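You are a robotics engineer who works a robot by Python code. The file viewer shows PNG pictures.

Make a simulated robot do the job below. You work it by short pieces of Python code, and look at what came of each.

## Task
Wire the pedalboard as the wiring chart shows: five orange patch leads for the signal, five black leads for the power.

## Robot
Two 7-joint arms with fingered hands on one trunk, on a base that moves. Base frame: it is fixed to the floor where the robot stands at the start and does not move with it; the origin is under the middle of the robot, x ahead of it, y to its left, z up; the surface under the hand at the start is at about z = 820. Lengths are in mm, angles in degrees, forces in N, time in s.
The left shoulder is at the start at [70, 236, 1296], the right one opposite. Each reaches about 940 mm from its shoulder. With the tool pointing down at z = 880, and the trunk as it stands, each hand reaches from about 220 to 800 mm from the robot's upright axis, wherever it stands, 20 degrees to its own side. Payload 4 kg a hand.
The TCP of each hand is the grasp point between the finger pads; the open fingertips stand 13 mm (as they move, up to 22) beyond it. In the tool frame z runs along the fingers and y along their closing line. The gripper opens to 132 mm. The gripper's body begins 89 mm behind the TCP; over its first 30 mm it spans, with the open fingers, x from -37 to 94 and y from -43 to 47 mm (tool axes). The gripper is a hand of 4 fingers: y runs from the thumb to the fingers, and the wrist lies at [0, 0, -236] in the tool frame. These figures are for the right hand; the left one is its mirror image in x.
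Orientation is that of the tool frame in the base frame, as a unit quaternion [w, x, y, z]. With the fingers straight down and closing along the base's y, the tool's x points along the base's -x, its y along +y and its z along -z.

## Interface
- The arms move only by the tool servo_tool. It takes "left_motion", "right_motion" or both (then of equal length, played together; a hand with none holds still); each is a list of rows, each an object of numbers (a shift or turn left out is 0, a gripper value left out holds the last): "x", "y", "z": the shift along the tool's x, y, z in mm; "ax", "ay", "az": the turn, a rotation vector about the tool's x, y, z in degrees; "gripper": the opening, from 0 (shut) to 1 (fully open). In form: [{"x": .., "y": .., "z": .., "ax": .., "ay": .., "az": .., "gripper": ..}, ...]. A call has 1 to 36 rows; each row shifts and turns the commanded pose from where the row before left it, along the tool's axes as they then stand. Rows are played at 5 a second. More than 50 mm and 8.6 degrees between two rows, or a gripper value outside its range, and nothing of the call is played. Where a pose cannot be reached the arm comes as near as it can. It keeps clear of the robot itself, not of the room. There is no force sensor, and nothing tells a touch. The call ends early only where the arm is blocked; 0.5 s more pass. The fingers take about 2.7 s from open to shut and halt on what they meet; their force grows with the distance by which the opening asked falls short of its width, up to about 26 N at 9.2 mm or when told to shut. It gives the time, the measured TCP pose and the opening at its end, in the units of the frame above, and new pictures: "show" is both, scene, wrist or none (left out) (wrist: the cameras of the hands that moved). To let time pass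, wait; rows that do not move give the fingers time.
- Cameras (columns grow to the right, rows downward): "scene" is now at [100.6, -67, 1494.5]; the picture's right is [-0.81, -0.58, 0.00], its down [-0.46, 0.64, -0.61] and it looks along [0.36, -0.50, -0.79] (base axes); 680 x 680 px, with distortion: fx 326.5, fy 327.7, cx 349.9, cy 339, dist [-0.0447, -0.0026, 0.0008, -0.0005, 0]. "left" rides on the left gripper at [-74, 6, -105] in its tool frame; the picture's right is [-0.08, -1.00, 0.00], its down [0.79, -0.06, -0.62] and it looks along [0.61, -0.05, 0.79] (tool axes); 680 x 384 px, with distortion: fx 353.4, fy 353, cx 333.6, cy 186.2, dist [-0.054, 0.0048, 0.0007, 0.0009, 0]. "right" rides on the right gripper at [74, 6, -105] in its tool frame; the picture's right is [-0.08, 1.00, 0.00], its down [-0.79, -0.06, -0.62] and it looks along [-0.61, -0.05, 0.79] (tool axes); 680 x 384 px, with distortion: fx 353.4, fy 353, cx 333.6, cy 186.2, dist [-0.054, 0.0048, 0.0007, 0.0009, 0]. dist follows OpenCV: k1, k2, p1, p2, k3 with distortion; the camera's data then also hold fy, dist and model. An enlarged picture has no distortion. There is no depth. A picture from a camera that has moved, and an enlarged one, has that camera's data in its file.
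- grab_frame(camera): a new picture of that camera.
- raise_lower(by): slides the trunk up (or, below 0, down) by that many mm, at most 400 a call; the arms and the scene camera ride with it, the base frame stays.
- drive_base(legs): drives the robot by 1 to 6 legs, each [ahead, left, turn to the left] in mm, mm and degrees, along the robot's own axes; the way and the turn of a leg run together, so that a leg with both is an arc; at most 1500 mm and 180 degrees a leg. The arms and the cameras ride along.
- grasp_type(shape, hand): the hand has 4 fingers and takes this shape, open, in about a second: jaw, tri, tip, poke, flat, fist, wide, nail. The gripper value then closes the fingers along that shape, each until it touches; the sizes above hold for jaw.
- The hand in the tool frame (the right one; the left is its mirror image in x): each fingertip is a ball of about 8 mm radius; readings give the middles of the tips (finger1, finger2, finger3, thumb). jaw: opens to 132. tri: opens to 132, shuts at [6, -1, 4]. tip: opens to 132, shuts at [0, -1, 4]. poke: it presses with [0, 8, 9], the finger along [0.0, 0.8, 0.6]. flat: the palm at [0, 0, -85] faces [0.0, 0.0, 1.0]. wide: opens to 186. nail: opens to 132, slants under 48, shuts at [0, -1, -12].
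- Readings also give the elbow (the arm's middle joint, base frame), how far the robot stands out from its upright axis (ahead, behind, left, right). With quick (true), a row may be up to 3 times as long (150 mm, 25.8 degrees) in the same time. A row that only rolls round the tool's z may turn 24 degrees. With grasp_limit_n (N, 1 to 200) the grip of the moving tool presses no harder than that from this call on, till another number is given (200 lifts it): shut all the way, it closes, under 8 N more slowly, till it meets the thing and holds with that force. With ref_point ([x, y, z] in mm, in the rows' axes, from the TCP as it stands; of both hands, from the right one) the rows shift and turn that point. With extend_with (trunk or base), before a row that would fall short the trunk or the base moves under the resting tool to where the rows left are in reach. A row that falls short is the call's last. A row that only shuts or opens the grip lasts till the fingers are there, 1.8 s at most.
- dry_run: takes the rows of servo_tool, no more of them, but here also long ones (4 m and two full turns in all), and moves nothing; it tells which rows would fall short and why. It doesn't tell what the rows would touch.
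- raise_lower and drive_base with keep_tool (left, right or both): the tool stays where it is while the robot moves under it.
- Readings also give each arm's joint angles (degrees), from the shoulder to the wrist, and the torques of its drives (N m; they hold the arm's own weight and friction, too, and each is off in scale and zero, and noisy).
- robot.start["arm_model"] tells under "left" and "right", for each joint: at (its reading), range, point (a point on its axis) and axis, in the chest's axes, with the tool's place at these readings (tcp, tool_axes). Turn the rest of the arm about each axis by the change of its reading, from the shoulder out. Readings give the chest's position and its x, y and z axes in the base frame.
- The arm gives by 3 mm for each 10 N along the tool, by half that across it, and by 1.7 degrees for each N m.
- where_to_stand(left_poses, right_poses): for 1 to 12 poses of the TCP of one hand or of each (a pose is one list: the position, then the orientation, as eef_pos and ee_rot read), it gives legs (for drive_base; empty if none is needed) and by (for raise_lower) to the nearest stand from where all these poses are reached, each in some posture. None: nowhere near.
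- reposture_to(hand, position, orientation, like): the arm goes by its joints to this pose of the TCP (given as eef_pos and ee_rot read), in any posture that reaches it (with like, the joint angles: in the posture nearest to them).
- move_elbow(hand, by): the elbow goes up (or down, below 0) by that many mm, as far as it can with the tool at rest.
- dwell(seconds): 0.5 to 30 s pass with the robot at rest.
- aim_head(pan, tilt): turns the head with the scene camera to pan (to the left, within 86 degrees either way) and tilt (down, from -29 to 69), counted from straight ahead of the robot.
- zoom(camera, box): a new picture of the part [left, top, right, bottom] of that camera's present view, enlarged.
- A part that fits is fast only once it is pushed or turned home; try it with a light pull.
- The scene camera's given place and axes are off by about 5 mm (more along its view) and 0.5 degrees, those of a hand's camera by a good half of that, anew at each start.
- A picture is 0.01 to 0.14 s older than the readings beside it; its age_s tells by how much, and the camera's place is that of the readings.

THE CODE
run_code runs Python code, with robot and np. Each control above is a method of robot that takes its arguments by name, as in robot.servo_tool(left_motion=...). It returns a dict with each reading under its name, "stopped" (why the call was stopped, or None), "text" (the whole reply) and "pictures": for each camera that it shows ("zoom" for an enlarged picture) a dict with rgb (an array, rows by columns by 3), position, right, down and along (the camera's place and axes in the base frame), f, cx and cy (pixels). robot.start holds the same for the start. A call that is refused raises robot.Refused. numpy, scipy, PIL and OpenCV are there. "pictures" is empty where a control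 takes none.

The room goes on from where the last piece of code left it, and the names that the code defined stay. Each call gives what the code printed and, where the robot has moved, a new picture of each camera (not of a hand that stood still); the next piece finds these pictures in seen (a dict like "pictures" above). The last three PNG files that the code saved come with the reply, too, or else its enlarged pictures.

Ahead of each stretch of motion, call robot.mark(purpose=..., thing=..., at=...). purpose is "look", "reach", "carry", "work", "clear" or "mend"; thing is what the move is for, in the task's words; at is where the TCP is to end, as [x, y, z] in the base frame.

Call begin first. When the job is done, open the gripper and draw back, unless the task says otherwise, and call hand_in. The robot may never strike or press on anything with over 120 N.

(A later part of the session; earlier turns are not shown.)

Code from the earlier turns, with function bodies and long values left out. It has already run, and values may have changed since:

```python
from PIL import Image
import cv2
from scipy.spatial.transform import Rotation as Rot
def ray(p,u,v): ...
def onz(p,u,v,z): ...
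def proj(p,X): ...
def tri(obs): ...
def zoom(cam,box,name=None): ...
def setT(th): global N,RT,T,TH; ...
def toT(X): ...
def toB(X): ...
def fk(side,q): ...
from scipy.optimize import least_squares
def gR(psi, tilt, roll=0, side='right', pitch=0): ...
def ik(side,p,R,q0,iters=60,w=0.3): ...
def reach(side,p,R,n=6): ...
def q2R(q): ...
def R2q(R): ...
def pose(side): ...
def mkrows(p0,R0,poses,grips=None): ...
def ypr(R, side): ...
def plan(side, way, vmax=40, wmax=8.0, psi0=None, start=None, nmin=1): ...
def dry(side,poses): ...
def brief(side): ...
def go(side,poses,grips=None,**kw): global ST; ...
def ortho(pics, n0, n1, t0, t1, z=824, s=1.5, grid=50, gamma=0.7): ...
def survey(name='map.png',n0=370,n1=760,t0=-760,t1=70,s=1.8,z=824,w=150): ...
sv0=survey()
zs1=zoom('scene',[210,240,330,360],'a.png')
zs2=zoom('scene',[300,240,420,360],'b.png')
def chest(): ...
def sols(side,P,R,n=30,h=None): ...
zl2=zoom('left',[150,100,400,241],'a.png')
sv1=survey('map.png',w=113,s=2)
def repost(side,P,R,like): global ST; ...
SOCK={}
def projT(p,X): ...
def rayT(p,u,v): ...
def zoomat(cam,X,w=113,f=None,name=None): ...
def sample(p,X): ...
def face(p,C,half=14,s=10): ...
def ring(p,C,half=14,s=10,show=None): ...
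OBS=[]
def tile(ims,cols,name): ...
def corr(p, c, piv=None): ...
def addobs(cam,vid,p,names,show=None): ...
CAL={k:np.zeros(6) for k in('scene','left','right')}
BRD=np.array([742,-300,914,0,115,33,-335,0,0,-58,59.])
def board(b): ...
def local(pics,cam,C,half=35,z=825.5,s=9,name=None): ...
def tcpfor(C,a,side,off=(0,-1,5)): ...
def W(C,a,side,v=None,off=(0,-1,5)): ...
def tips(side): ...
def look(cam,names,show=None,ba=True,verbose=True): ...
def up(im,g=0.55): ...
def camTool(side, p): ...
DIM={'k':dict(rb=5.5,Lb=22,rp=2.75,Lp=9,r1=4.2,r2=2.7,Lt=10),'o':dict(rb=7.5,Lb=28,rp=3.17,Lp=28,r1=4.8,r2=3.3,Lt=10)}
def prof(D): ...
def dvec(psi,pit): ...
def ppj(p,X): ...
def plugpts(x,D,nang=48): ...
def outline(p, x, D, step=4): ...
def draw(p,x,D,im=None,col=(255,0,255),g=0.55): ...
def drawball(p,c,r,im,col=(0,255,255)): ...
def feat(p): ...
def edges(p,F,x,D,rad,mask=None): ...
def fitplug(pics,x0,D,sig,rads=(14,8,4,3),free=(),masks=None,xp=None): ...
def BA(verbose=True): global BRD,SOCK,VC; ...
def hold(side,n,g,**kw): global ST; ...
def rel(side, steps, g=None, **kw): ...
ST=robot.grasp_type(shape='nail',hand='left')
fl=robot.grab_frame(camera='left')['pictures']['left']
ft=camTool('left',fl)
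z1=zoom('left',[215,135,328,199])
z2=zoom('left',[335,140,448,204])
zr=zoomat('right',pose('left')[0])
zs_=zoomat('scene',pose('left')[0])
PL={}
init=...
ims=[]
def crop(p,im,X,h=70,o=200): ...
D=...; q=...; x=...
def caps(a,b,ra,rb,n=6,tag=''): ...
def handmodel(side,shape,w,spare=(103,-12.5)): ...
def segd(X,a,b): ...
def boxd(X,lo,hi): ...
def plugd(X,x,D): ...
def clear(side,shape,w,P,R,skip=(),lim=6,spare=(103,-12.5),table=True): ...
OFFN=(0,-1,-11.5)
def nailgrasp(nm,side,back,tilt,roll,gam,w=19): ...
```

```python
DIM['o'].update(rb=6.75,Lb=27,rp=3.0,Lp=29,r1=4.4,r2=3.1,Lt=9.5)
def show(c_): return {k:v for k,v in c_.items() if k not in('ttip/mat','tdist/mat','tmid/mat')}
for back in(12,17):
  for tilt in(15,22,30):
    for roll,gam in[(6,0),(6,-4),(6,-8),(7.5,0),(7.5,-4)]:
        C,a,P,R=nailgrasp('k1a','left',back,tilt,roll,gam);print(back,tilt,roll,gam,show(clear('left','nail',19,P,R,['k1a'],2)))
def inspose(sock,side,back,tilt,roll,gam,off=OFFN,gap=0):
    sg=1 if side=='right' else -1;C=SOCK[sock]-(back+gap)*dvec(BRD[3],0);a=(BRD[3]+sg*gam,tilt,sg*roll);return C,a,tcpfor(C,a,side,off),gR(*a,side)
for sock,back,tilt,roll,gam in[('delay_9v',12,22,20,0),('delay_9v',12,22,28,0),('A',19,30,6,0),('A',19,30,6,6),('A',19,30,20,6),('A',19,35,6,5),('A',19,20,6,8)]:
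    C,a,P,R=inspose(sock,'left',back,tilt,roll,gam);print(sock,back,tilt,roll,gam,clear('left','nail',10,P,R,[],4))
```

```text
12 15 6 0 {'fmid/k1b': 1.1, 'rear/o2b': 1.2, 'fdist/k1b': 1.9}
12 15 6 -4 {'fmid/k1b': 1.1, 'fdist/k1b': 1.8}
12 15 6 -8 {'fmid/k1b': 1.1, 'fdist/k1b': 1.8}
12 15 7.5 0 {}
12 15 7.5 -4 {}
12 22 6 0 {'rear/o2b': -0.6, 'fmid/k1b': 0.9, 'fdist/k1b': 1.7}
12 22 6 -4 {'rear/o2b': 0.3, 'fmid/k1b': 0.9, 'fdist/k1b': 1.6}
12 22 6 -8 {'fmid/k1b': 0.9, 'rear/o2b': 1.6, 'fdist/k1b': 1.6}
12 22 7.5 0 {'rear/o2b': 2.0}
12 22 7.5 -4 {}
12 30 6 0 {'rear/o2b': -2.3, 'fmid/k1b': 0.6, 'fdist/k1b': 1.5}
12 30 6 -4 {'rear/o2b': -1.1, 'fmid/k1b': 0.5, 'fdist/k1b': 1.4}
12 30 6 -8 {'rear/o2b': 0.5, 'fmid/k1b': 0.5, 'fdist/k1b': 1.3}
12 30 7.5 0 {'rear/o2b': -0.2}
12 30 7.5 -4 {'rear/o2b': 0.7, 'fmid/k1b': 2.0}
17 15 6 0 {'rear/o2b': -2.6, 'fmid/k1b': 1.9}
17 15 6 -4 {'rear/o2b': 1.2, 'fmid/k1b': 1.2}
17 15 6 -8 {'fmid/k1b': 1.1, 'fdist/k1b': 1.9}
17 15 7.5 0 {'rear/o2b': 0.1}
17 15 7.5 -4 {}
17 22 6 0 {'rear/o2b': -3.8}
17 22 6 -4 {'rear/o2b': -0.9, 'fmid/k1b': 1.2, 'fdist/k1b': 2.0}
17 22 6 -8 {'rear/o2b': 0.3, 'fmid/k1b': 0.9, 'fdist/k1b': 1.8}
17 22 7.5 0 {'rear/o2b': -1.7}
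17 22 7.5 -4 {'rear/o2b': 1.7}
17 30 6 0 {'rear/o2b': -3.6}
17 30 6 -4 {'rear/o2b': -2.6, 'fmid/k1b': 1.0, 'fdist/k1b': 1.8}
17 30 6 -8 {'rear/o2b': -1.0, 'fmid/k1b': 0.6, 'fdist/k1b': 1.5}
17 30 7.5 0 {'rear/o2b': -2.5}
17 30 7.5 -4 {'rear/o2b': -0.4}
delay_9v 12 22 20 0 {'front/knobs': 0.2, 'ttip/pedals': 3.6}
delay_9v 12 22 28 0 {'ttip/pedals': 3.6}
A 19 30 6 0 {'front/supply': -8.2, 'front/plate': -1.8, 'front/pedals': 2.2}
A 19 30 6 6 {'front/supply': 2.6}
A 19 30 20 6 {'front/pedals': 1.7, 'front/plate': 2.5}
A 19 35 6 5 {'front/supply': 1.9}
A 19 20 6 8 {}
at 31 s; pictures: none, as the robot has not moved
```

```python
CMD={s_:pose(s_) for s_ in('left','right')}
def go(side,poses,grips=None,quiet=False,**kw):
    global ST
    rows=mkrows(*CMD[side],poses,grips)
    for i in range(0,len(rows),36):
        ST=robot.servo_tool(**{side+'_motion':rows[i:i+36]},**kw)
        CMD[side]=poses[min(i+36,len(poses))-1]
        if ST['stopped'] or 'short by' in ST['text']:
            print('!!',ST['stopped'],[l for l in ST['text'].split('\n') if 'short' in l or 'block' in l]);CMD[side]=pose(side);brief(side);raise RuntimeError('stopped')
    if not quiet:brief(side)
def brief(side):
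    p,R=pose(side);print(side,'t=%.1f'%ST['clock'],p,np.array(ypr(R,side)),'err',p-CMD[side][0],'w',ST[side+'_gripper_width'],'q',np.round(ST[side+'_joint angles']).astype(int).tolist())
_plan=plan
def plan(side,way,**kw):
    kw.setdefault('start',CMD[side]);return _plan(side,way,**kw)
def dry(side,poses):
    return robot.dry_run(**{side+'_motion':mkrows(*CMD[side],poses[:36])})['text'].split('\n')[0]
def rel(side,steps,g=None,**kw):
    p,R=CMD[side];ps=[]
    for s_ in steps:p=p+np.array(s_,float);ps.append((p,R))
    go(side,ps,None if g is None else (g if hasattr(g,'__len__') else [g]*len(ps)),**kw)
def refit(nm,cam,sig=(2,2,.3,4,.2),w=113,rads=(16,8,4,3),name=None):
    D=DIM[nm[0]];x0=PL[nm];f=corr(robot.grab_frame(camera=cam)['pictures'][cam],CAL[cam])
    p=corr(zoomat(cam,x0[:3]-(10 if nm[0]=='k' else 5)*dvec(x0[3],0),w,f),CAL[cam]);x,_,q=fitplug([p],x0,D,sig,rads)
    print(nm,x,'moved',x-x0,q);im=draw(p,x,D);im=im if cam=='scene' else im[::-1,::-1]
    if name:Image.fromarray(im).save(name)
    return x,im
x,im=refit('k1a','left',w=130,name='a.png');PL['k1a']=x
C,a,P,R=nailgrasp('k1a','left',13,25,7.5,-4);print(C,a,clear('left','nail',19,P,R,['k1a'],2))
pl=plan('left',[W(C+[0,0,14],a,'left',15,OFFN),W(C+[0,0,-0.5],a,'left',5,OFFN)])
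robot.mark(purpose='reach',thing='black power lead for DELAY 9V',at=list(toB(P)))
go('left',pl,[0.145]*len(pl));print(ST['left_fingertips'],tips('left'))
BOXL=[250,120,400,205]
za=zoom('left',BOXL);tile([im,up(za['rgb'])],2,'a.png')
```

```text
k1a [638.55 -90.2  826.1   21.94  -0.15] moved [ 0.43 -0.95  0.6   0.03 -0.15] (198, 0.51)
[626.49 -95.06 831.58] (np.float64(25.944722355149374), 25, -7.5) {'rear/o2b': 1.1, 'ttip/mat': 1.3, 'tmid/mat': 1.4, 'tdist/mat': 1.6}
left t=33.2 [632.08 -94.44 822.1 ] [25.63 25.19 -7.33] err [0.19 0.61 1.22] w 19.3 q [28, 45, -64, 98, -35, -57, 35]
[[-22.8, 101.0, -11.5], [0.6, 16.9, -11.0], [22.3, 100.4, -10.7], [0.1, -19.0, -13.0]] [[ 652.37 -195.71  835.69]
 [ 635.04 -110.16  834.38]
 [ 688.19 -175.25  853.93]
 [ 618.37  -78.44  831.38]]
at 33 s; pictures: scene, left, a.png
```

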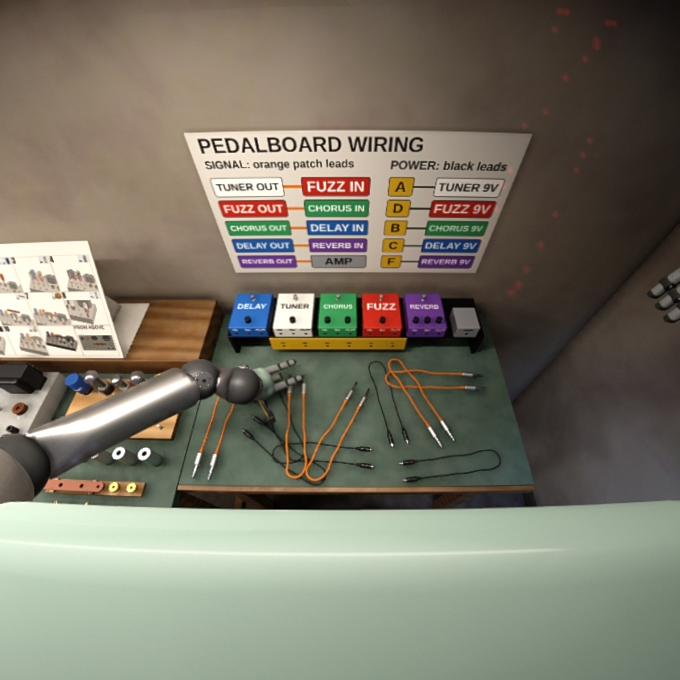

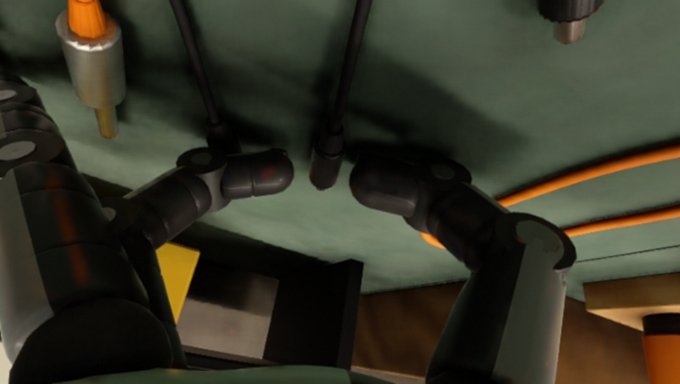

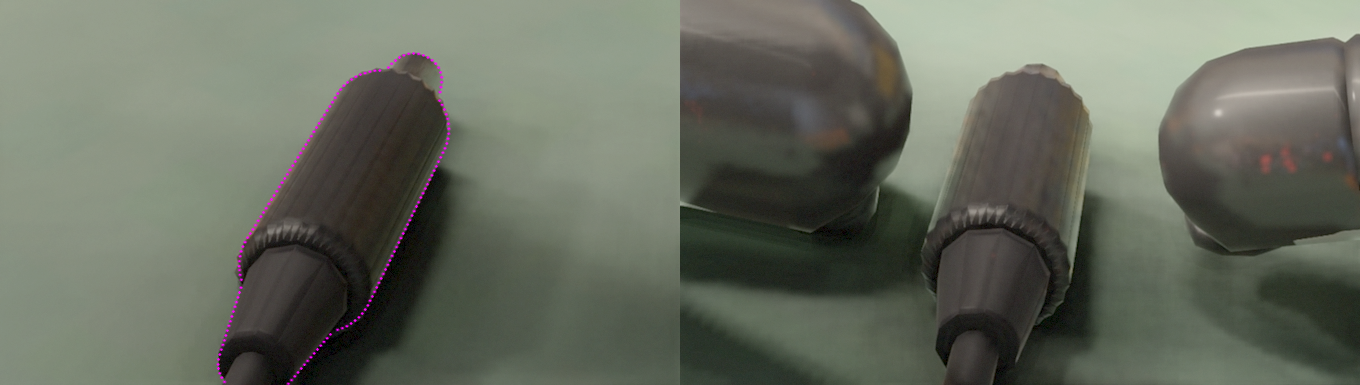

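```python
robot.mark(purpose='carry',thing='black power lead to DELAY 9V',at=list(toB([725,-66,912])))
hold('left',2,0.0,grasp_limit_n=5);print(ST['left_fingertips'],tips('left'))
zb_=zoom('left',BOXL);tile([up(za['rgb']),up(zb_['rgb'])],2,'a.png')
```

```text
left t=34.9 [632.37 -94.86 822.2 ] [25.61 25.19 -7.45] err [0.48 0.19 1.32] w 4.7 q [28, 45, -64, 98, -35, -56, 35]
[[-22.3, 92.5, -4.2], [0.6, 9.5, -11.2], [22.6, 90.7, -3.2], [-0.1, -13.5, -13.7]] [[ 652.52 -187.73  828.54]
 [ 632.05 -103.96  833.73]
 [ 687.75 -166.25  846.36]
 [ 620.55  -83.9   832.7 ]]
at 35 s; pictures: scene, left, a.png
```

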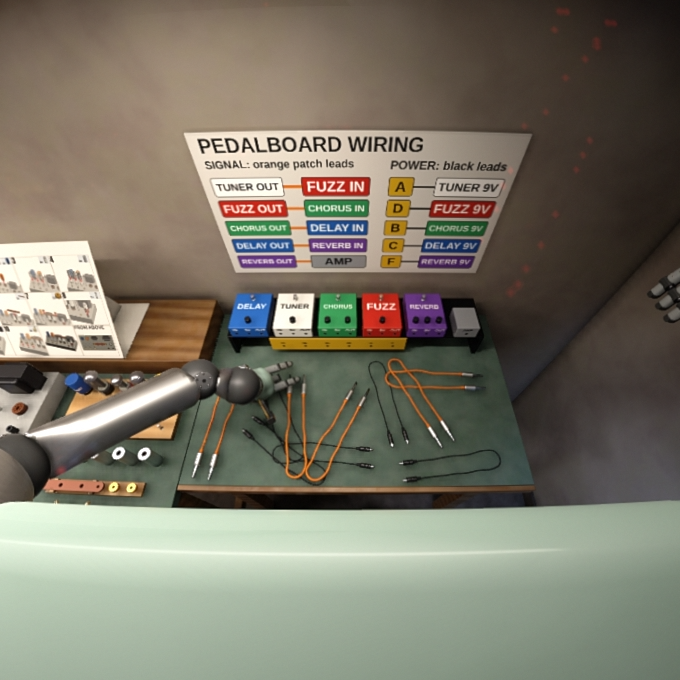

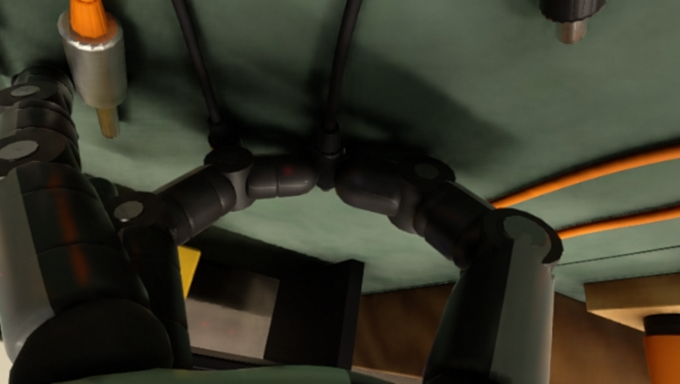

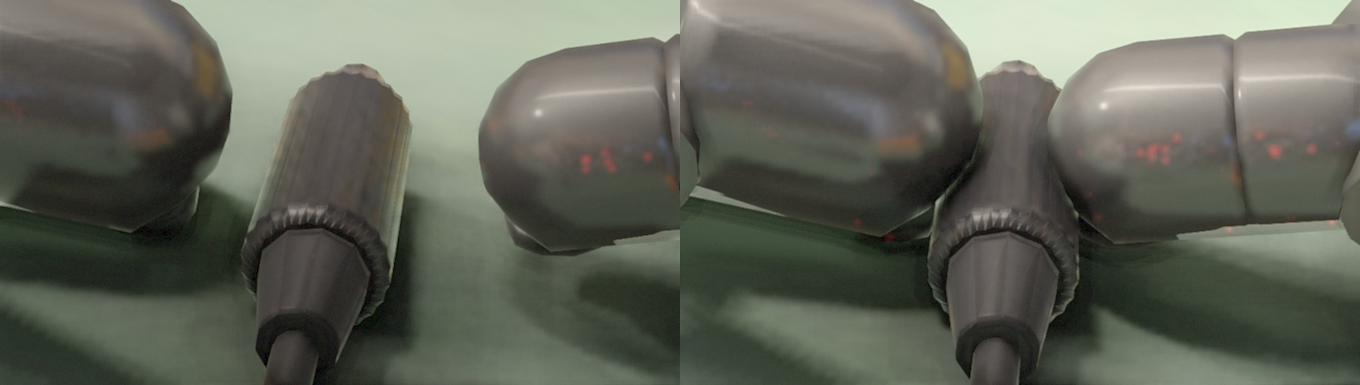

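```python
rel('left',[(0,0,5),(0,0,8),(0,0,8)]);print(ST['left_fingertips'])
zc_=zoom('left',BOXL);tile([up(zb_['rgb']),up(zc_['rgb'])],2,'a.png')
```

```text
left t=36.0 [631.44 -93.41 841.9 ] [25.63 25.19 -7.33] err [-0.46  1.64  0.02] w 4.6 q [27, 46, -60, 101, -40, -58, 39]
[[-23.5, 83.2, 1.4], [0.6, 9.5, -11.2], [23.5, 83.2, 0.9], [-0.1, -13.5, -13.7]]
at 36 s; pictures: scene, left, a.png
```

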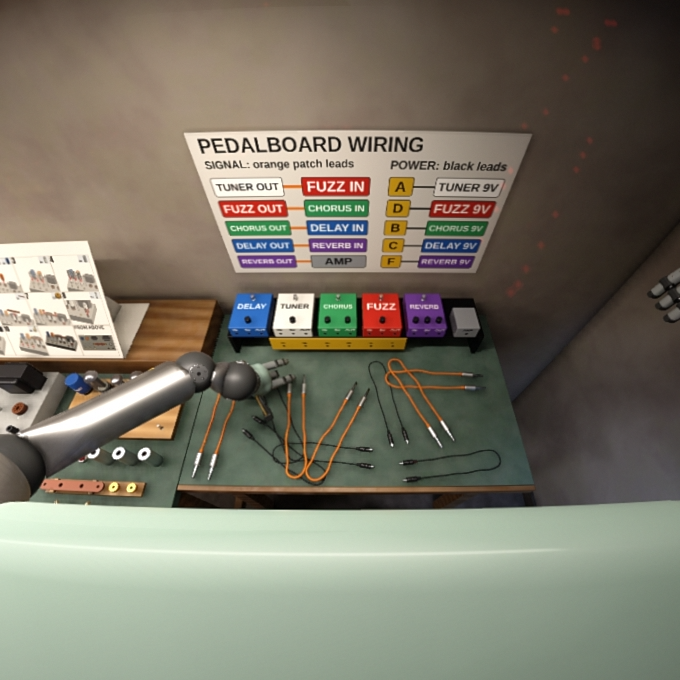

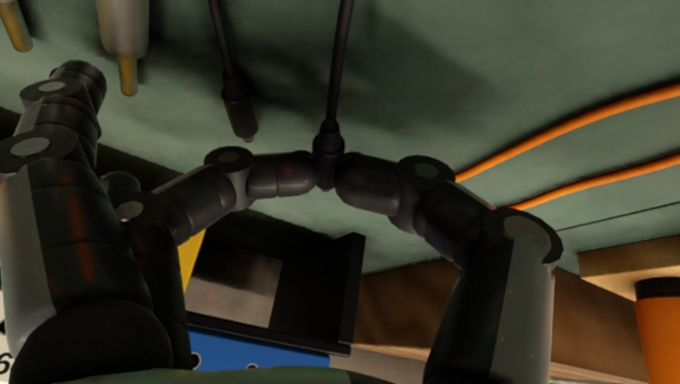

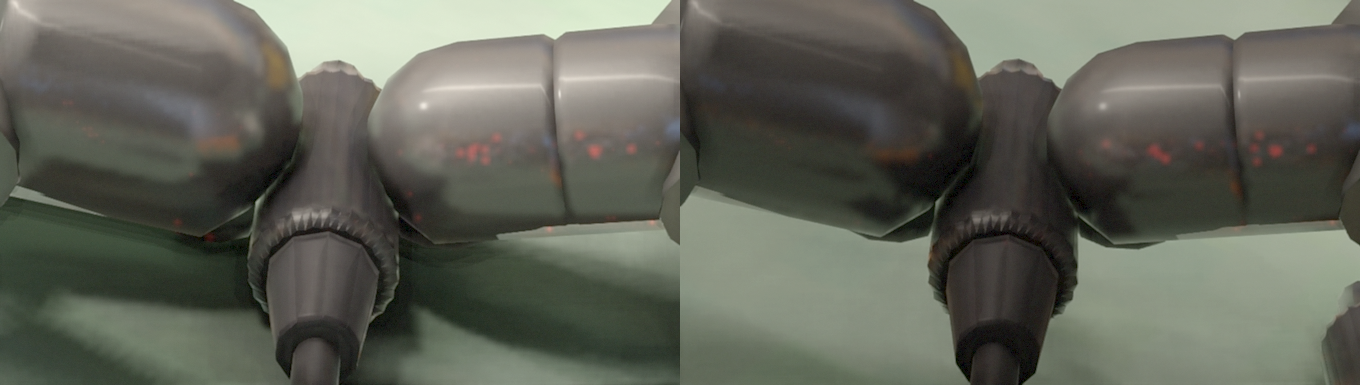

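```python
def tipmask(side,p,grow=1.3):
    P,R=pose(side);T_=np.array(ST[side+'_fingertips']);m=np.zeros(p['rgb'].shape[:2],np.uint8)
    nail=ST[side+'_shape']=='nail'
    for i,r,dv in((1,7.6,(0,20,-7) if nail else (0,16,-15)),(3,8.8,(0,-20,-4) if nail else (0,-10,-18))):
        for u in np.linspace(0,1,8):
            X=P+R@(T_[i]+u*np.array(dv));uv=ppj(p,X);dist=(toB(X)-p['position'])@p['along']
            cv2.circle(m,(int(uv[0]),int(uv[1])),int((r+grow)*p['f']/dist),1,-1)
    return m
def toTool(side,x,PR=None):
    P,R=PR or pose(side);return R.T@(x[:3]-P),R.T@dvec(x[3],x[4])
def fromTool(side,h,PR=None):
    P,R=PR or pose(side);d=R@h[1];return np.r_[P+R@h[0],np.degrees(np.arctan2(d[1],d[0])),np.degrees(np.arcsin(d[2]))]
def inhand(side,kind,h0,sig=(2,2,2,3,4),w=113,rads=(16,8,5,3),name=None,extra=None,vc=None):
    D=DIM[kind];x0=fromTool(side,h0);cal=CAL[side]+(0 if vc is None else vc)
    f=corr(robot.grab_frame(camera=side)['pictures'][side],cal)
    p=corr(zoomat(side,x0[:3]-(14 if kind=='k' else 8)*dvec(x0[3],x0[4]),w,f),cal);m=tipmask(side,p)
    x,_,q=fitplug([p],x0,D,sig,rads,masks=[lambda u:m[int(u[1]),int(u[0])]>0]);h=toTool(side,x)
    print('in hand',h[0],'dir yaw/tilt %.1f %.1f'%(np.degrees(np.arcsin(h[1][1])),np.degrees(np.arctan2(h[1][2],abs(h[1][0])))),'world',x,q)
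    im=draw(p,x,D);im[(m>0)&(cv2.erode(m,np.ones((3,3)))==0)]=(0,255,255);im=im[::-1,::-1]
    if name:Image.fromarray(im).save(name)
    return h,x,im
x0=PL['k1a']+[0,0,20,3,0]
h,x,im=inhand('left','k',toTool('left',x0),sig=(3,3,3,5,5),name='a.png')
h,x,im=inhand('left','k',h,sig=(3,3,3,5,5),name='a.png')
print(ST['left_fingertips'])
```

```text
in hand [ 8.28 -0.61 -1.71] dir yaw/tilt -0.6 24.5 world [637.   -89.35 846.85  26.31   0.62] (104, 0.57)
in hand [ 7.82 -0.81 -2.71] dir yaw/tilt -1.1 24.5 world [636.11 -89.46 847.53  26.79   0.57] (102, 0.5)
[[-23.5, 83.2, 1.4], [0.6, 9.5, -11.2], [23.5, 83.2, 0.9], [-0.1, -13.5, -13.7]]
at 37 s; pictures: a.png
```

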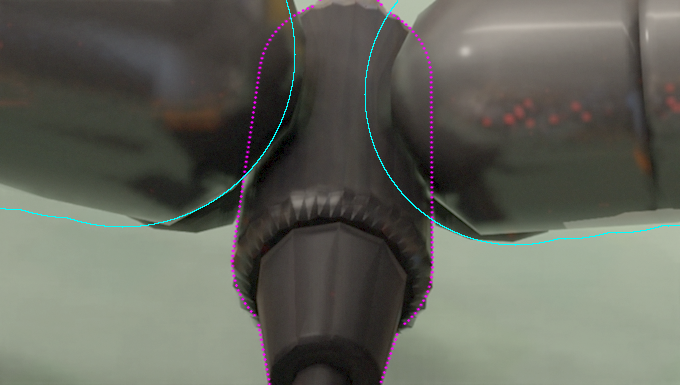

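```python
def inhand(side,kind,h0,sig=(1.5,2,2,3,4),w=113,rads=(16,8,5,3),name=None,vc=None,hp=None,quiet=False):
    D=DIM[kind];x0=fromTool(side,h0);cal=CAL[side]+(0 if vc is None else vc);d=dvec(x0[3],x0[4])
    f=corr(robot.grab_frame(camera=side)['pictures'][side],cal)
    ps=[corr(zoomat(side,x0[:3]+s_*d,w,f),cal) for s_ in ((-2,-27) if kind=='k' else (8,-28))];ms=[tipmask(side,p) for p in ps]
    x,_,q=fitplug(ps,x0,D,sig,rads,masks=[(lambda u,m=m:m[int(u[1]),int(u[0])]>0) for m in ms],xp=None if hp is None else fromTool(side,hp));h=toTool(side,x)
    if not quiet:print('in hand',h[0],'dir yaw/tilt %.1f %.1f'%(np.degrees(np.arcsin(h[1][1])),np.degrees(np.arctan2(h[1][2],abs(h[1][0])))),'world',x,q)
    im=np.hstack([draw(p,x,D)[::-1,::-1] for p in ps])
    if name:Image.fromarray(im).save(name)
    return h,x,im
h,x,im=inhand('left','k',h,name='a.png')
def aim(side,h,sock,gap,roll,dyaw=0,dz=0,dt=0,dpit=0):
    # hand pose that puts the barrel's front `gap` before the socket, plug square to the face
    sg=1 if side=='right' else -1;d=dvec(BRD[3]+dyaw,dpit)
    r=least_squares(lambda y:gR(y[0],y[1],sg*roll,side)@h[1]-d,[0,25]);a=(r.x[0],r.x[1],sg*roll);R=gR(*a,side)
    return (SOCK[sock]+[0,dt,dz]-gap*dvec(BRD[3],0)-R@h[0],*a)
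for roll in(26,30,34):
    w_=aim('left',h,'delay_9v',0,roll);print(w_,clear('left','nail',5,w_[0],gR(*w_[1:],'left'),['k1a'],6,spare=(83,1.2)))
w1=aim('left',h,'delay_9v',22,32);print(w1,clear('left','nail',5,w1[0],gR(*w1[1:],'left'),['k1a'],8,spare=(83,1.2)))
pl=plan('left',[([655,-75,890],12,25,-20,15),(*w1,12)]);print(len(pl),dry('left',pl),[min(clear('left','nail',5,P,R,['k1a'],30,spare=(83,1.2)).values(),default=30) for P,R in pl])
```

```text
in hand [ 7.81 -0.84 -2.69] dir yaw/tilt -1.2 24.4 world [636.1  -89.43 847.51  26.93   0.64] (194, 0.5)
(array([731.08, -68.88, 915.77]), np.float64(-1.7327836813585105), np.float64(24.97532005341884), -26) {'front/knobs': -4.5, 'ttip/pedals': 2.1, 'tdist/pedals': 2.5, 'tmid/pedals': 2.5, 'ftip/pedals': 3.1, 'front/pedals': 4.5, 'fmid/pedals': 4.6, 'fdist/pedals': 4.7, 'tmid/plate': 5.7}
(array([731.07, -69.21, 916.  ]), np.float64(-1.7834721271179068), np.float64(25.08322340706048), -30) {'front/knobs': -4.5, 'ttip/pedals': 2.1, 'tdist/pedals': 2.5, 'tmid/pedals': 2.5, 'ftip/pedals': 3.1, 'tmid/plate': 4.4, 'fmid/pedals': 4.6, 'fdist/pedals': 4.7, 'tdist/plate': 4.8}
(array([731.07, -69.52, 916.25]), np.float64(-1.8455026953382172), np.float64(25.200208709517366), -34) {'front/knobs': -2.3, 'ttip/pedals': 2.1, 'tdist/pedals': 2.5, 'tmid/pedals': 2.5, 'ftip/pedals': 3.1, 'tmid/plate': 3.4, 'tdist/plate': 3.8, 'fmid/pedals': 4.6, 'fdist/pedals': 4.7, 'tmid/legs': 5.2}
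(array([709.07, -69.21, 916.12]), np.float64(-1.8129449824417958), np.float64(25.14043930257776), -32) {}
10 every row is in reach [13.7, 28.5, 30, 30, 30, 29.0, 22.8, 17.9, 14.6, 13.8]
at 37 s; pictures: scene, a.png
```

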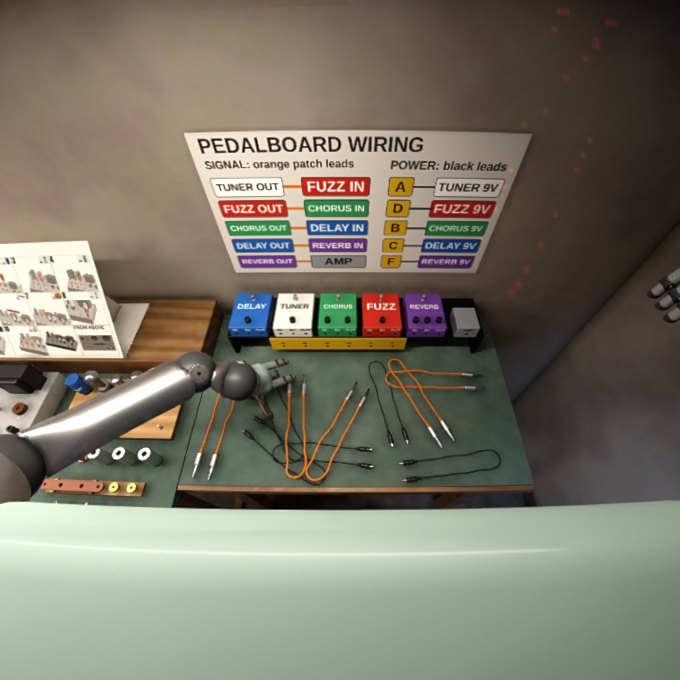

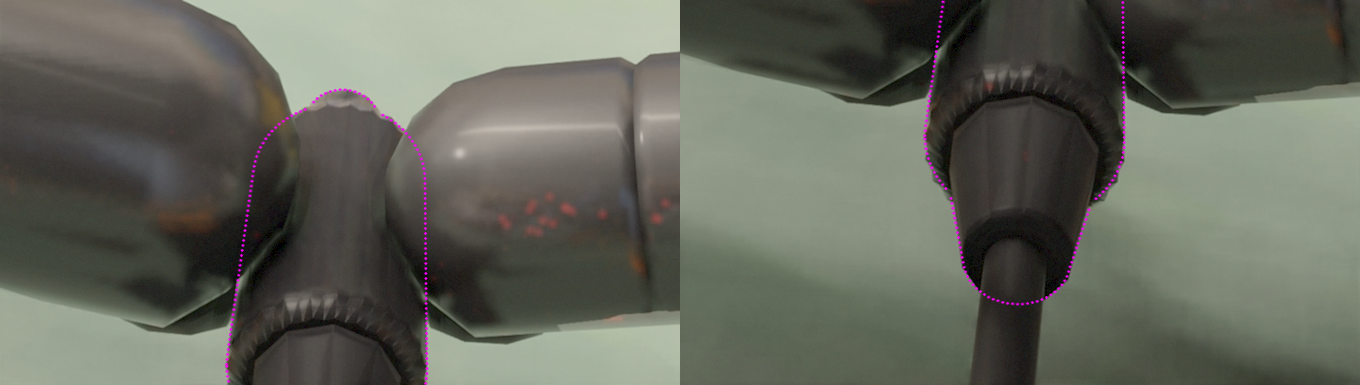

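```python
def onn(p,u,v,n):
    o,r=rayT(p,u,v);return o+r*(n-o[0])/r[0]
def onzT(p,u,v,z):
    o,r=rayT(p,u,v);return o+r*(z-o[2])/r[2]
c1=corr(zs1,CAL['scene']+VC[('scene',1)]);c2=corr(zs2,CAL['scene']+VC[('scene',1)]);l2=corr(zl2,CAL['left'])
print('top edge',onn(c1,150,337,736.5),'bottom',onn(c1,160,396,736.5),'supply top',onn(c1,500,410,736),'bottom',onn(c1,500,484,736))
ztop=onn(c1,150,337,736.5)[2]
print('knob top',toT(tri([(c1,150,274),(l2,475,234)])[0]),'knob base',onzT(c1,154,298,ztop))
KN=[onzT(c,u,v,ztop) for c,u,v in[(c1,154,298),(c1,434,298),(c2,143,297),(c2,269,297),(c2,488,297)]];print(np.array(KN))
KN+= [np.array([KN[0][0]-3,SOCK['reverb_9v'][1]+d_,ztop]) for d_ in(-29,0,29)]
def clear(side,shape,w,P,R,skip=(),lim=6,spare=(103,-12.5),table=True):
    C,r,tag=handmodel(side,shape,w,spare);X=P+C@R.T;out={}
    obs={nm:plugd(X,x,DIM[nm[0]]) for nm,x in PL.items() if nm not in skip}
    if table:obs['mat']=X[:,2]-820
    Y=(X-BRD[:3])@Rot.from_euler('z',BRD[3],degrees=True).as_matrix()
    obs['supply']=boxd(Y,(0,-185,-80),(80,185,-22));obs['plate']=boxd(Y,(0,-385,-23),(140,290,-15));obs['pedals']=boxd(Y,(0,-365,-15),(115,283,ztop-BRD[2]))
    obs['knobs']=np.minimum.reduce([segd(X,k,k+[0,0,10])-9 for k in KN]);obs['legs']=np.minimum(boxd(Y,(-3,278,-110),(140,290,-15)),boxd(Y,(-3,-386,-110),(140,-374,-15)))
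    obs['box']=boxd(X,(668,62,820),(900,600,880));obs['left']=boxd(X,(420,100,820),(668,500,890))
    for nm,d in obs.items():
        d=d-r
        for i in np.where(d<lim)[0]:
            k=tag[i]+'/'+nm;out[k]=min(out.get(k,99),round(float(d[i]),1))
    return dict(sorted(out.items(),key=lambda kv:kv[1]))
w_=aim('left',h,'delay_9v',0,32);print(clear('left','nail',5,w_[0],gR(*w_[1:],'left'),['k1a'],8,spare=(83,1.2)))
go('left',pl)
sh=[];v=look('left',['delay_in','delay_9v','delay_out','tuner_in','tuner_9v','A','B'],sh)
h,x,im=inhand('left','k',h,vc=VC.get(('left',v)));print('socket',SOCK['delay_9v'])
Image.fromarray(im).save('a.png');tile(sh,7,'b.png');zoomat('scene',SOCK['delay_9v'],name='c.png')
```

```text
top edge [736.5  -68.39 945.3 ] bottom [736.5  -61.89 908.09] supply top [ 736.   -204.74  898.54] bottom [ 736.   -197.88  846.24]
knob top [761.49 -66.18 953.62] knob base [758.   -65.83 945.3 ]
[[ 758.    -65.83  945.3 ]
 [ 757.43 -181.72  945.3 ]
 [ 756.42 -272.23  945.3 ]
 [ 756.16 -323.92  945.3 ]
 [ 755.71 -413.75  945.3 ]]
{'ttip/pedals': 2.1, 'tdist/pedals': 2.5, 'tmid/pedals': 2.5, 'ftip/pedals': 3.1, 'tmid/plate': 3.8, 'tdist/plate': 4.2, 'fmid/pedals': 4.6, 'fdist/pedals': 4.7, 'tmid/legs': 5.7, 'tdist/legs': 8.0}
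left t=38.9 [709.25 -68.72 918.1 ] [ -1.94  25.11 -31.79] err [0.18 0.49 1.98] w 3.9 q [35, 56, -54, 88, -41, -3, 15]
board [ 735.3  -297.9   920.9    -0.42] sd [1.2  0.71 0.87 0.16]
scene [ -1.08   1.66 -15.    -0.     0.07   0.08] [1.82 1.82 1.53 0.12 0.13 0.15]
left [ 5.15  3.72 -4.36 -0.29  0.02  0.06] [0.73 0.7  1.12 0.1  0.13 0.09]
right [-0.62  0.99  3.19 -0.1   0.    0.  ] [1.94 2.2  2.06 0.27 0.25 0.21]
('scene', 2) 22 rms px 0.16 [-0.45  0.29 -0.23  0.02  0.03  0.01]
('left', 3) 6 rms px 0.16 [ 0.19  0.18  0.05 -0.03  0.01 -0.  ]
('left', 4) 5 rms px 0.16 [ 0.2  -0.25 -0.09  0.02 -0.01 -0.01]
in hand [11.76 -1.48  1.99] dir yaw/tilt -3.6 20.4 world [720.84 -66.17 920.03   3.6    2.07] (99, 0.66)
socket [737.  -65.9 920.9]
at 39 s; pictures: scene, left, a.png, b.png, c.png
```

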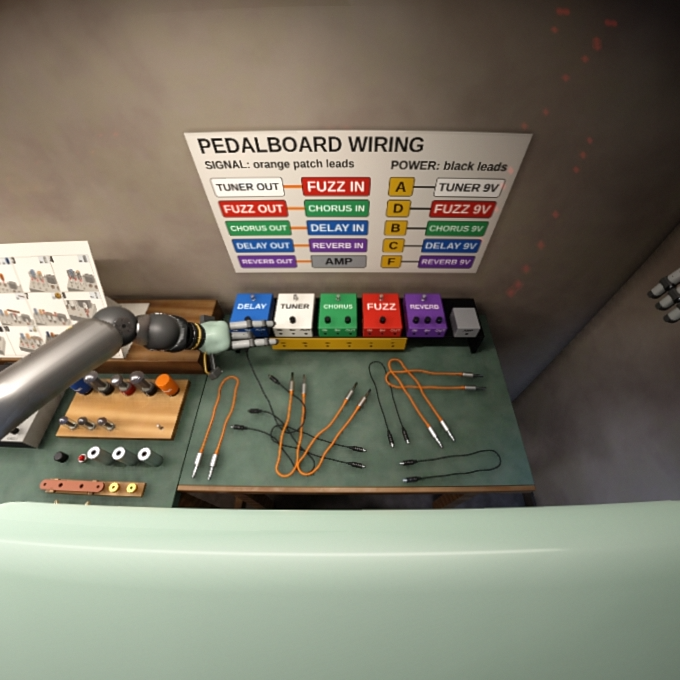

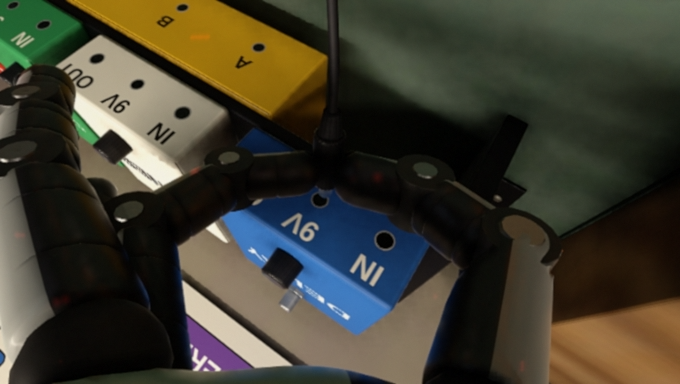

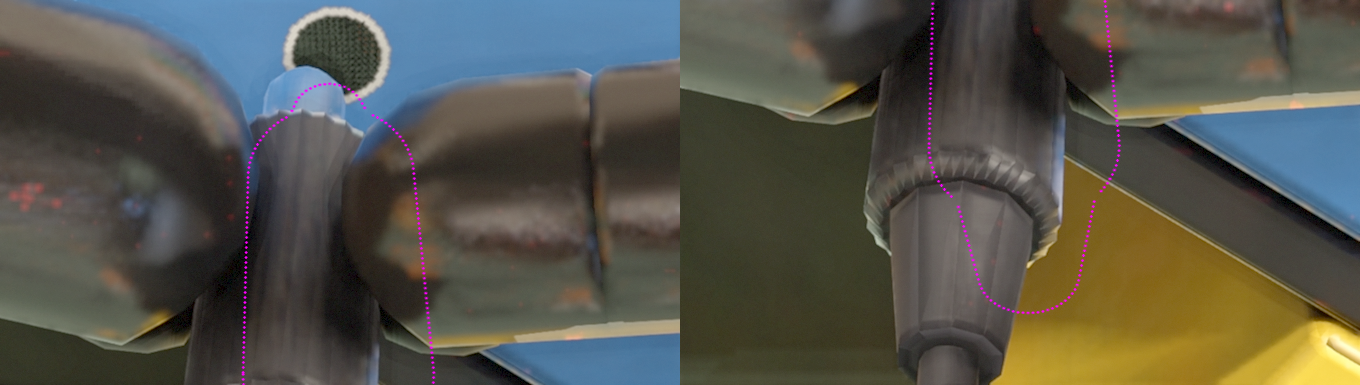

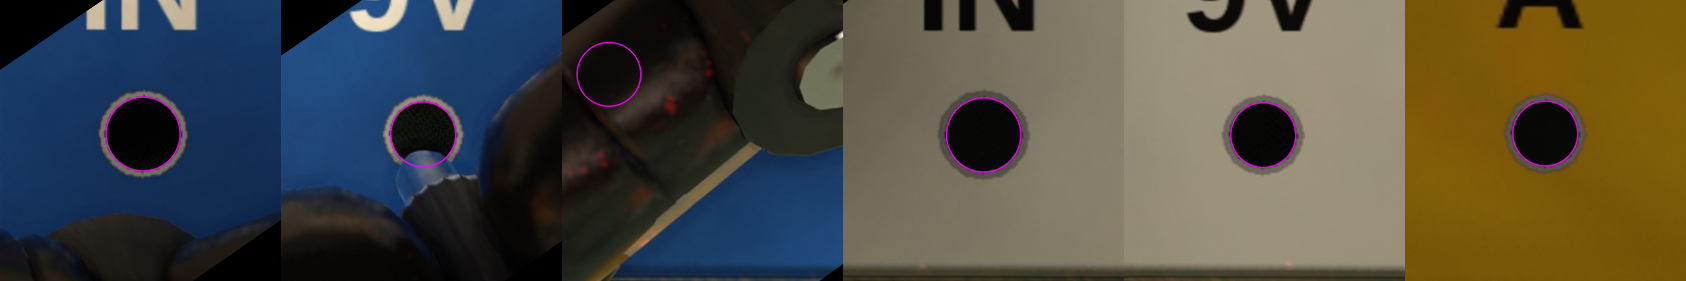

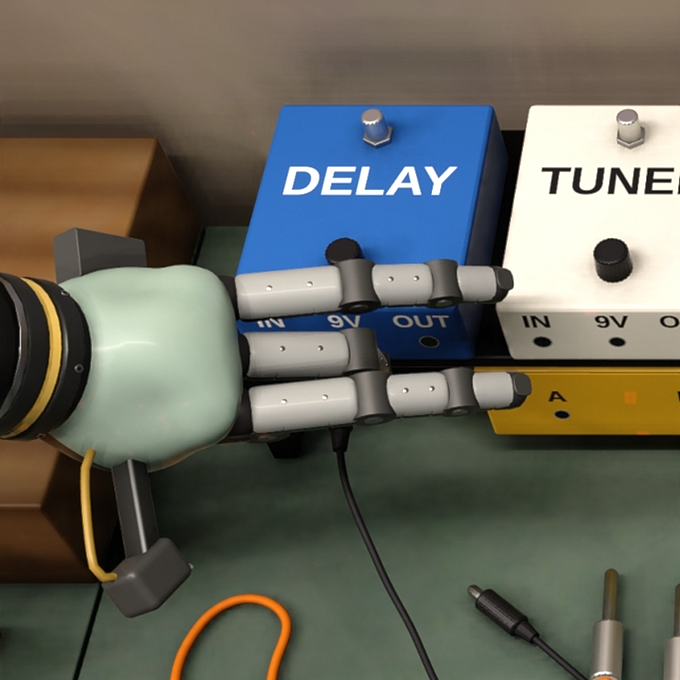

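```python
def coarse(p,x0,D,sig,mask=None,piv=-12,N_=2500,seed=0):
    rg=np.random.default_rng(seed);F=feat(p);H,W_=F.shape[:2];x=np.array(x0,float);sig=np.array(sig,float)
    tox=lambda y:np.r_[y[:3]-piv*dvec(y[3],y[4]),y[3:]]
    y0=np.r_[x[:3]+piv*dvec(x[3],x[4]),x[3:]];pop=y0+rg.normal(size=(N_,5))*sig;best=y0
    for bl,shr in((5,.35),(3.5,.2),(2.5,.1),(1.5,.05)):
        G=cv2.GaussianBlur(F,(0,0),bl);gx=cv2.Sobel(G,cv2.CV_32F,1,0)/8*bl;gy=cv2.Sobel(G,cv2.CV_32F,0,1)/8*bl
        xb=tox(best);ol=outline(p,xb,D,6);X=plugpts(xb,D);Q=np.array([X[k][i]*(1-f)+X[k][j]*f for k,i,j,f,u,n in ol]);nr=np.array([o[5] for o in ol])
        def RR(y): return Rot.from_euler('ZY',np.stack([y[...,3],-y[...,4]],-1),degrees=True).as_matrix()
        L=(Q-best[:3])@RR(best);U=ppj(p,np.einsum('nij,mj->nmi',RR(pop),L)+pop[:,None,:3])
        iu=np.clip(U[...,0].round().astype(int),0,W_-1);iv=np.clip(U[...,1].round().astype(int),0,H-1)
        a=np.linalg.norm(gx[iv,iu]*nr[None,:,0:1]+gy[iv,iu]*nr[None,:,1:2],axis=-1);b=np.linalg.norm(-gx[iv,iu]*nr[None,:,1:2]+gy[iv,iu]*nr[None,:,0:1],axis=-1)
        s=np.tanh(np.maximum(a-b,0)/8)
        ok=(U[...,0]>0)&(U[...,0]<W_-1)&(U[...,1]>0)&(U[...,1]<H-1)
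        if mask is not None: ok&=mask[iv,iu]==0
        sc=(s*ok).sum(1)/len(Q)-0.002*(((pop-y0)/sig)**2).sum(1)
        o=np.argsort(-sc)[:40];best=pop[o[0]].copy();top=sc[o[0]]
        pop=pop[o[(rg.random(N_)**2*40).astype(int)]]+rg.normal(size=(N_,5))*sig*shr*rg.random((N_,1));pop[0]=best
    return tox(best),top
def inhand(side,kind,h0,sig=(1.5,2,2,4,6),name=None,vc=None,quiet=False,srch=(1.2,1.5,1.5,5,7)):
    D=DIM[kind];x0=fromTool(side,h0);cal=CAL[side]+(0 if vc is None else vc);d=dvec(x0[3],x0[4])
    f=corr(robot.grab_frame(camera=side)['pictures'][side],cal)
    pw=corr(zoomat(side,x0[:3]+(-15 if kind=='k' else -10)*d,200 if kind=='k' else 260,f),cal)
    x1,top=coarse(pw,x0,D,srch,tipmask(side,pw));d=dvec(x1[3],x1[4])
    ps=[corr(zoomat(side,x1[:3]+s_*d,113,f),cal) for s_ in ((-2,-27) if kind=='k' else (8,-28))];ms=[tipmask(side,p) for p in ps]
    x,_,q=fitplug(ps,x1,D,sig,(10,6,4,3),masks=[(lambda u,m=m:m[int(u[1]),int(u[0])]>0) for m in ms]);h=toTool(side,x)
    if not quiet:print('in hand',h[0],'yaw/tilt %.1f %.1f'%(np.degrees(np.arcsin(h[1][1])),np.degrees(np.arctan2(h[1][2],abs(h[1][0])))),'world',x,q,'score %.2f'%top)
    im=np.hstack([draw(p,x,D)[::-1,::-1] for p in ps])
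    if name:Image.fromarray(im).save(name)
    return h,x,im
h0=(np.array([7.81,-0.84,-2.69]),np.array([np.cos(.426),-.02,np.sin(.426)]))
h,x,im=inhand('left','k',h0,vc=VC.get(('left',v)),name='a.png');print(SOCK['delay_9v'],ST['left_fingertips'])
```

```text
in hand [ 6.19 -3.42 -1.74] yaw/tilt -0.5 17.8 world [714.29 -63.77 919.87   2.41   5.96] (229, 0.5) score 0.46
[737.  -65.9 920.9] [[-22.9, 90.8, -3.0], [0.6, 9.5, -11.2], [23.2, 90.3, -2.7], [-0.6, -14.6, -11.7]]
at 39 s; pictures: a.png
```

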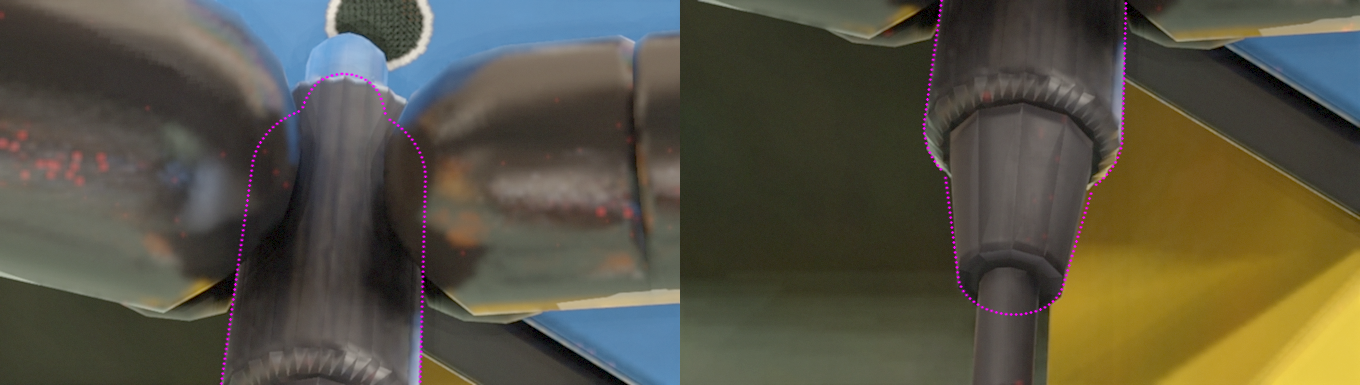

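```python
def prof(D):
    c=0.7;rb,Lb,rp,Lp=D['rb'],D['Lb'],D['rp'],D['Lp']
    pin=[(0,rp),(Lp-rp,rp)]+[(Lp-rp+rp*np.sin(a),max(rp*np.cos(a),.05)) for a in np.radians([25,50,70,89])]
    return [[(0,rb-c),(-c,rb),(-Lb+c,rb),(-Lb,rb-c)],pin,[(-Lb,D['r1']),(-Lb-D['Lt'],D['r2'])],[(-Lb-D['Lt'],D['r2']-0.1)]]
def outline(p,x,D,step=4):
    P=[ppj(p,X) for X in plugpts(x,D)];H=[cv2.convexHull(q.astype(np.float32),returnPoints=False)[:,0] for q in P]
    v=x[:3]-toT(p['position']);cs=v@dvec(x[3],x[4])/np.linalg.norm(v);behind=cs>0
    hide={0:[2],1:[0,2],2:[],3:[]} if behind else {0:[1],1:[],2:[0,1]}
    if cs<0.5:hide.pop(3,None)
    HP=[P[m][H[m]].astype(np.float32) for m in range(4)];out=[]
    for k in hide:
        q,h=P[k],H[k];cen=q[h].mean(0);acc=0
        for i,j in zip(h,np.roll(h,-1)):
            L=np.linalg.norm(q[j]-q[i])
            if L<1e-6:continue
            nrm=np.array([q[j,1]-q[i,1],q[i,0]-q[j,0]])/L
            if nrm@(q[i]-cen)<0:nrm=-nrm
            s=acc
            while s<L:
                u=q[i]+(q[j]-q[i])*s/L;uu=(float(u[0]),float(u[1]))
                if all(cv2.pointPolygonTest(HP[m],uu,True)<-2 for m in hide[k]) and (k!=3 or cv2.pointPolygonTest(HP[2],uu,True)>6): out.append((k,i,j,s/L,u,nrm))
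                s+=step
            acc=s-L
    return out
h0=(np.array([6.5,-3,-4.]),np.array([np.cos(.2),-.01,np.sin(.2)]))
h,x,im=inhand('left','k',h0,vc=VC.get(('left',v)),name='a.png',srch=(1.2,1.5,1.5,4,8));print(SOCK['delay_9v'])
```

```text
in hand [ 7.21 -3.37 -3.72] yaw/tilt -0.3 10.0 world [714.4  -62.65 921.79   6.37  12.62] (337, 0.59) score 0.50
[737.  -65.9 920.9]
at 39 s; pictures: a.png
```

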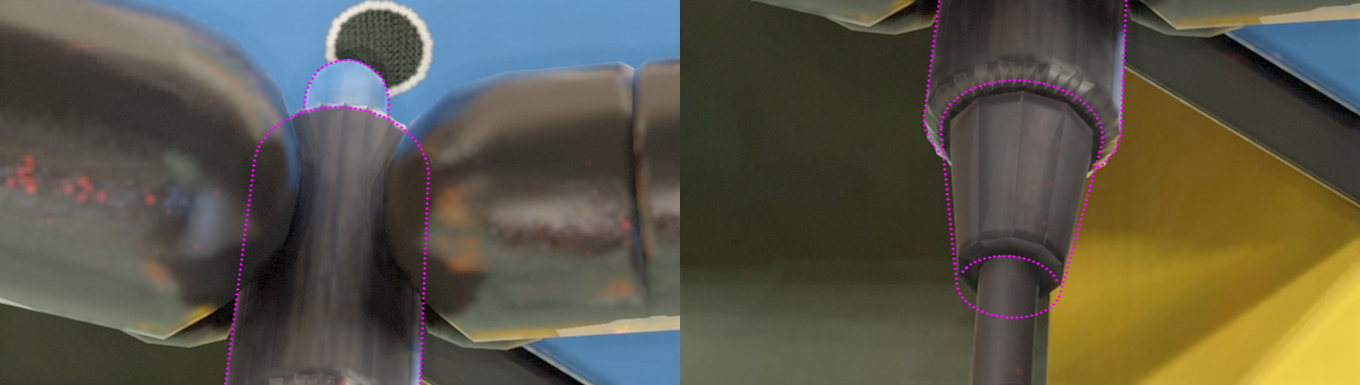

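```python
pb=corr(zoomat('left',x[:3]-27*dvec(x[3],x[4]),113),CAL['left']+VC[('left',v)]);pa=corr(zoomat('left',x[:3],113),CAL['left']+VC[('left',v)])
ms=[tipmask('left',p) for p in(pa,pb)]
x2,D,q=fitplug([pa,pb],x,dict(DIM['k'],r1=4.2,r2=2.6,Lt=9),[1,1,1,3,3],(8,5,3),free=('r1','r2','Lt'),masks=[(lambda u,m=m:m[int(u[1]),int(u[0])]>0) for m in ms]);print(x2,{k:round(float(v),2) for k,v in D.items()},q)
DIM['k'].update(r1=D['r1'],r2=D['r2'],Lt=D['Lt']);h=toTool('left',x2)
w_=aim('left',h,'delay_9v',0,32);print(w_,clear('left','nail',5,w_[0],gR(*w_[1:],'left'),['k1a'],8,spare=(85,0)))
def bias(side):
    p,R=pose(side);return p-CMD[side][0],Rot.from_matrix(R@CMD[side][1].T).as_rotvec()
def goto(side,w_,v=5,g=None,wmax=5,**kw):
    # go to a pose as read, allowing for the present offset between reading and command
    dp,dr=bias(side);R=Rot.from_rotvec(-dr).as_matrix()@gR(*w_[1:4],side)
    pl=plan(side,[(w_[0]-dp,*ypr(R,side),v)],wmax=wmax);go(side,pl,None if g is None else [g]*len(pl),**kw)
goto('left',aim('left',h,'delay_9v',12,32))
def check(side,kind,h,sock,others,name='a.png',srch=(1,1,1,3,5)):
    v=look(side,others,verbose=False);vc=VC.get((side,v));h,x,im=inhand(side,kind,h,vc=vc,srch=srch)
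    # express the socket in the frame of this reading
    tip=x[:3]+DIM[kind]['Lp']*dvec(x[3],x[4]);off=np.zeros(3) if vc is None else RT.T@np.stack([robot.grab_frame(camera=side)['pictures'][side][k] for k in('right','down','along')],1)@vc[:3]
    print('tip - socket',tip-SOCK[sock],'front - socket',x[:3]-SOCK[sock],'yaw,pitch',x[3]-BRD[3],x[4],'n obs',sum(o[1]==v for o in OBS),'view shift',off)
    Image.fromarray(im).save(name);return h,x
h,x=check('left','k',h,'delay_9v',['delay_in','tuner_in','tuner_9v','tuner_out','A','B'])
```

```text
[713.93 -62.52 922.     6.37  12.52] {'rb': 5.5, 'Lb': 23.0, 'rp': 2.75, 'Lp': 9.0, 'r1': 4.04, 'r2': 2.79, 'Lt': 9.03} (330, 0.5)
(array([730.9 , -71.47, 918.18]), np.float64(-0.8025491369920117), np.float64(10.326974204307142), -32) {'tmid/pedals': -0.9, 'ttip/pedals': -0.6, 'tdist/pedals': -0.5, 'ftip/pedals': 0.4, 'fmid/pedals': 0.7, 'fdist/pedals': 0.9, 'tmid/plate': 2.7, 'tdist/plate': 3.1, 'tmid/legs': 5.5}
left t=40.0 [719.22 -72.56 918.5 ] [ -0.61  10.16 -32.35] err [ 0.49 -0.69  2.3 ] w 3.9 q [49, 47, -59, 70, -62, 5, 12]
in hand [ 7.21 -4.34 -5.97] yaw/tilt -0.3 -6.3 world [725.34 -65.13 922.22   8.61  13.66] (328, 0.52) score 0.45
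tip - socket [-3.32  2.03  3.54] front - socket [-11.97   0.72   1.41] yaw,pitch 9.058728167488594 13.659794946453301 n obs 6 view shift [-0.2  -0.14 -0.26]
at 40 s; pictures: scene, left, a.png
```

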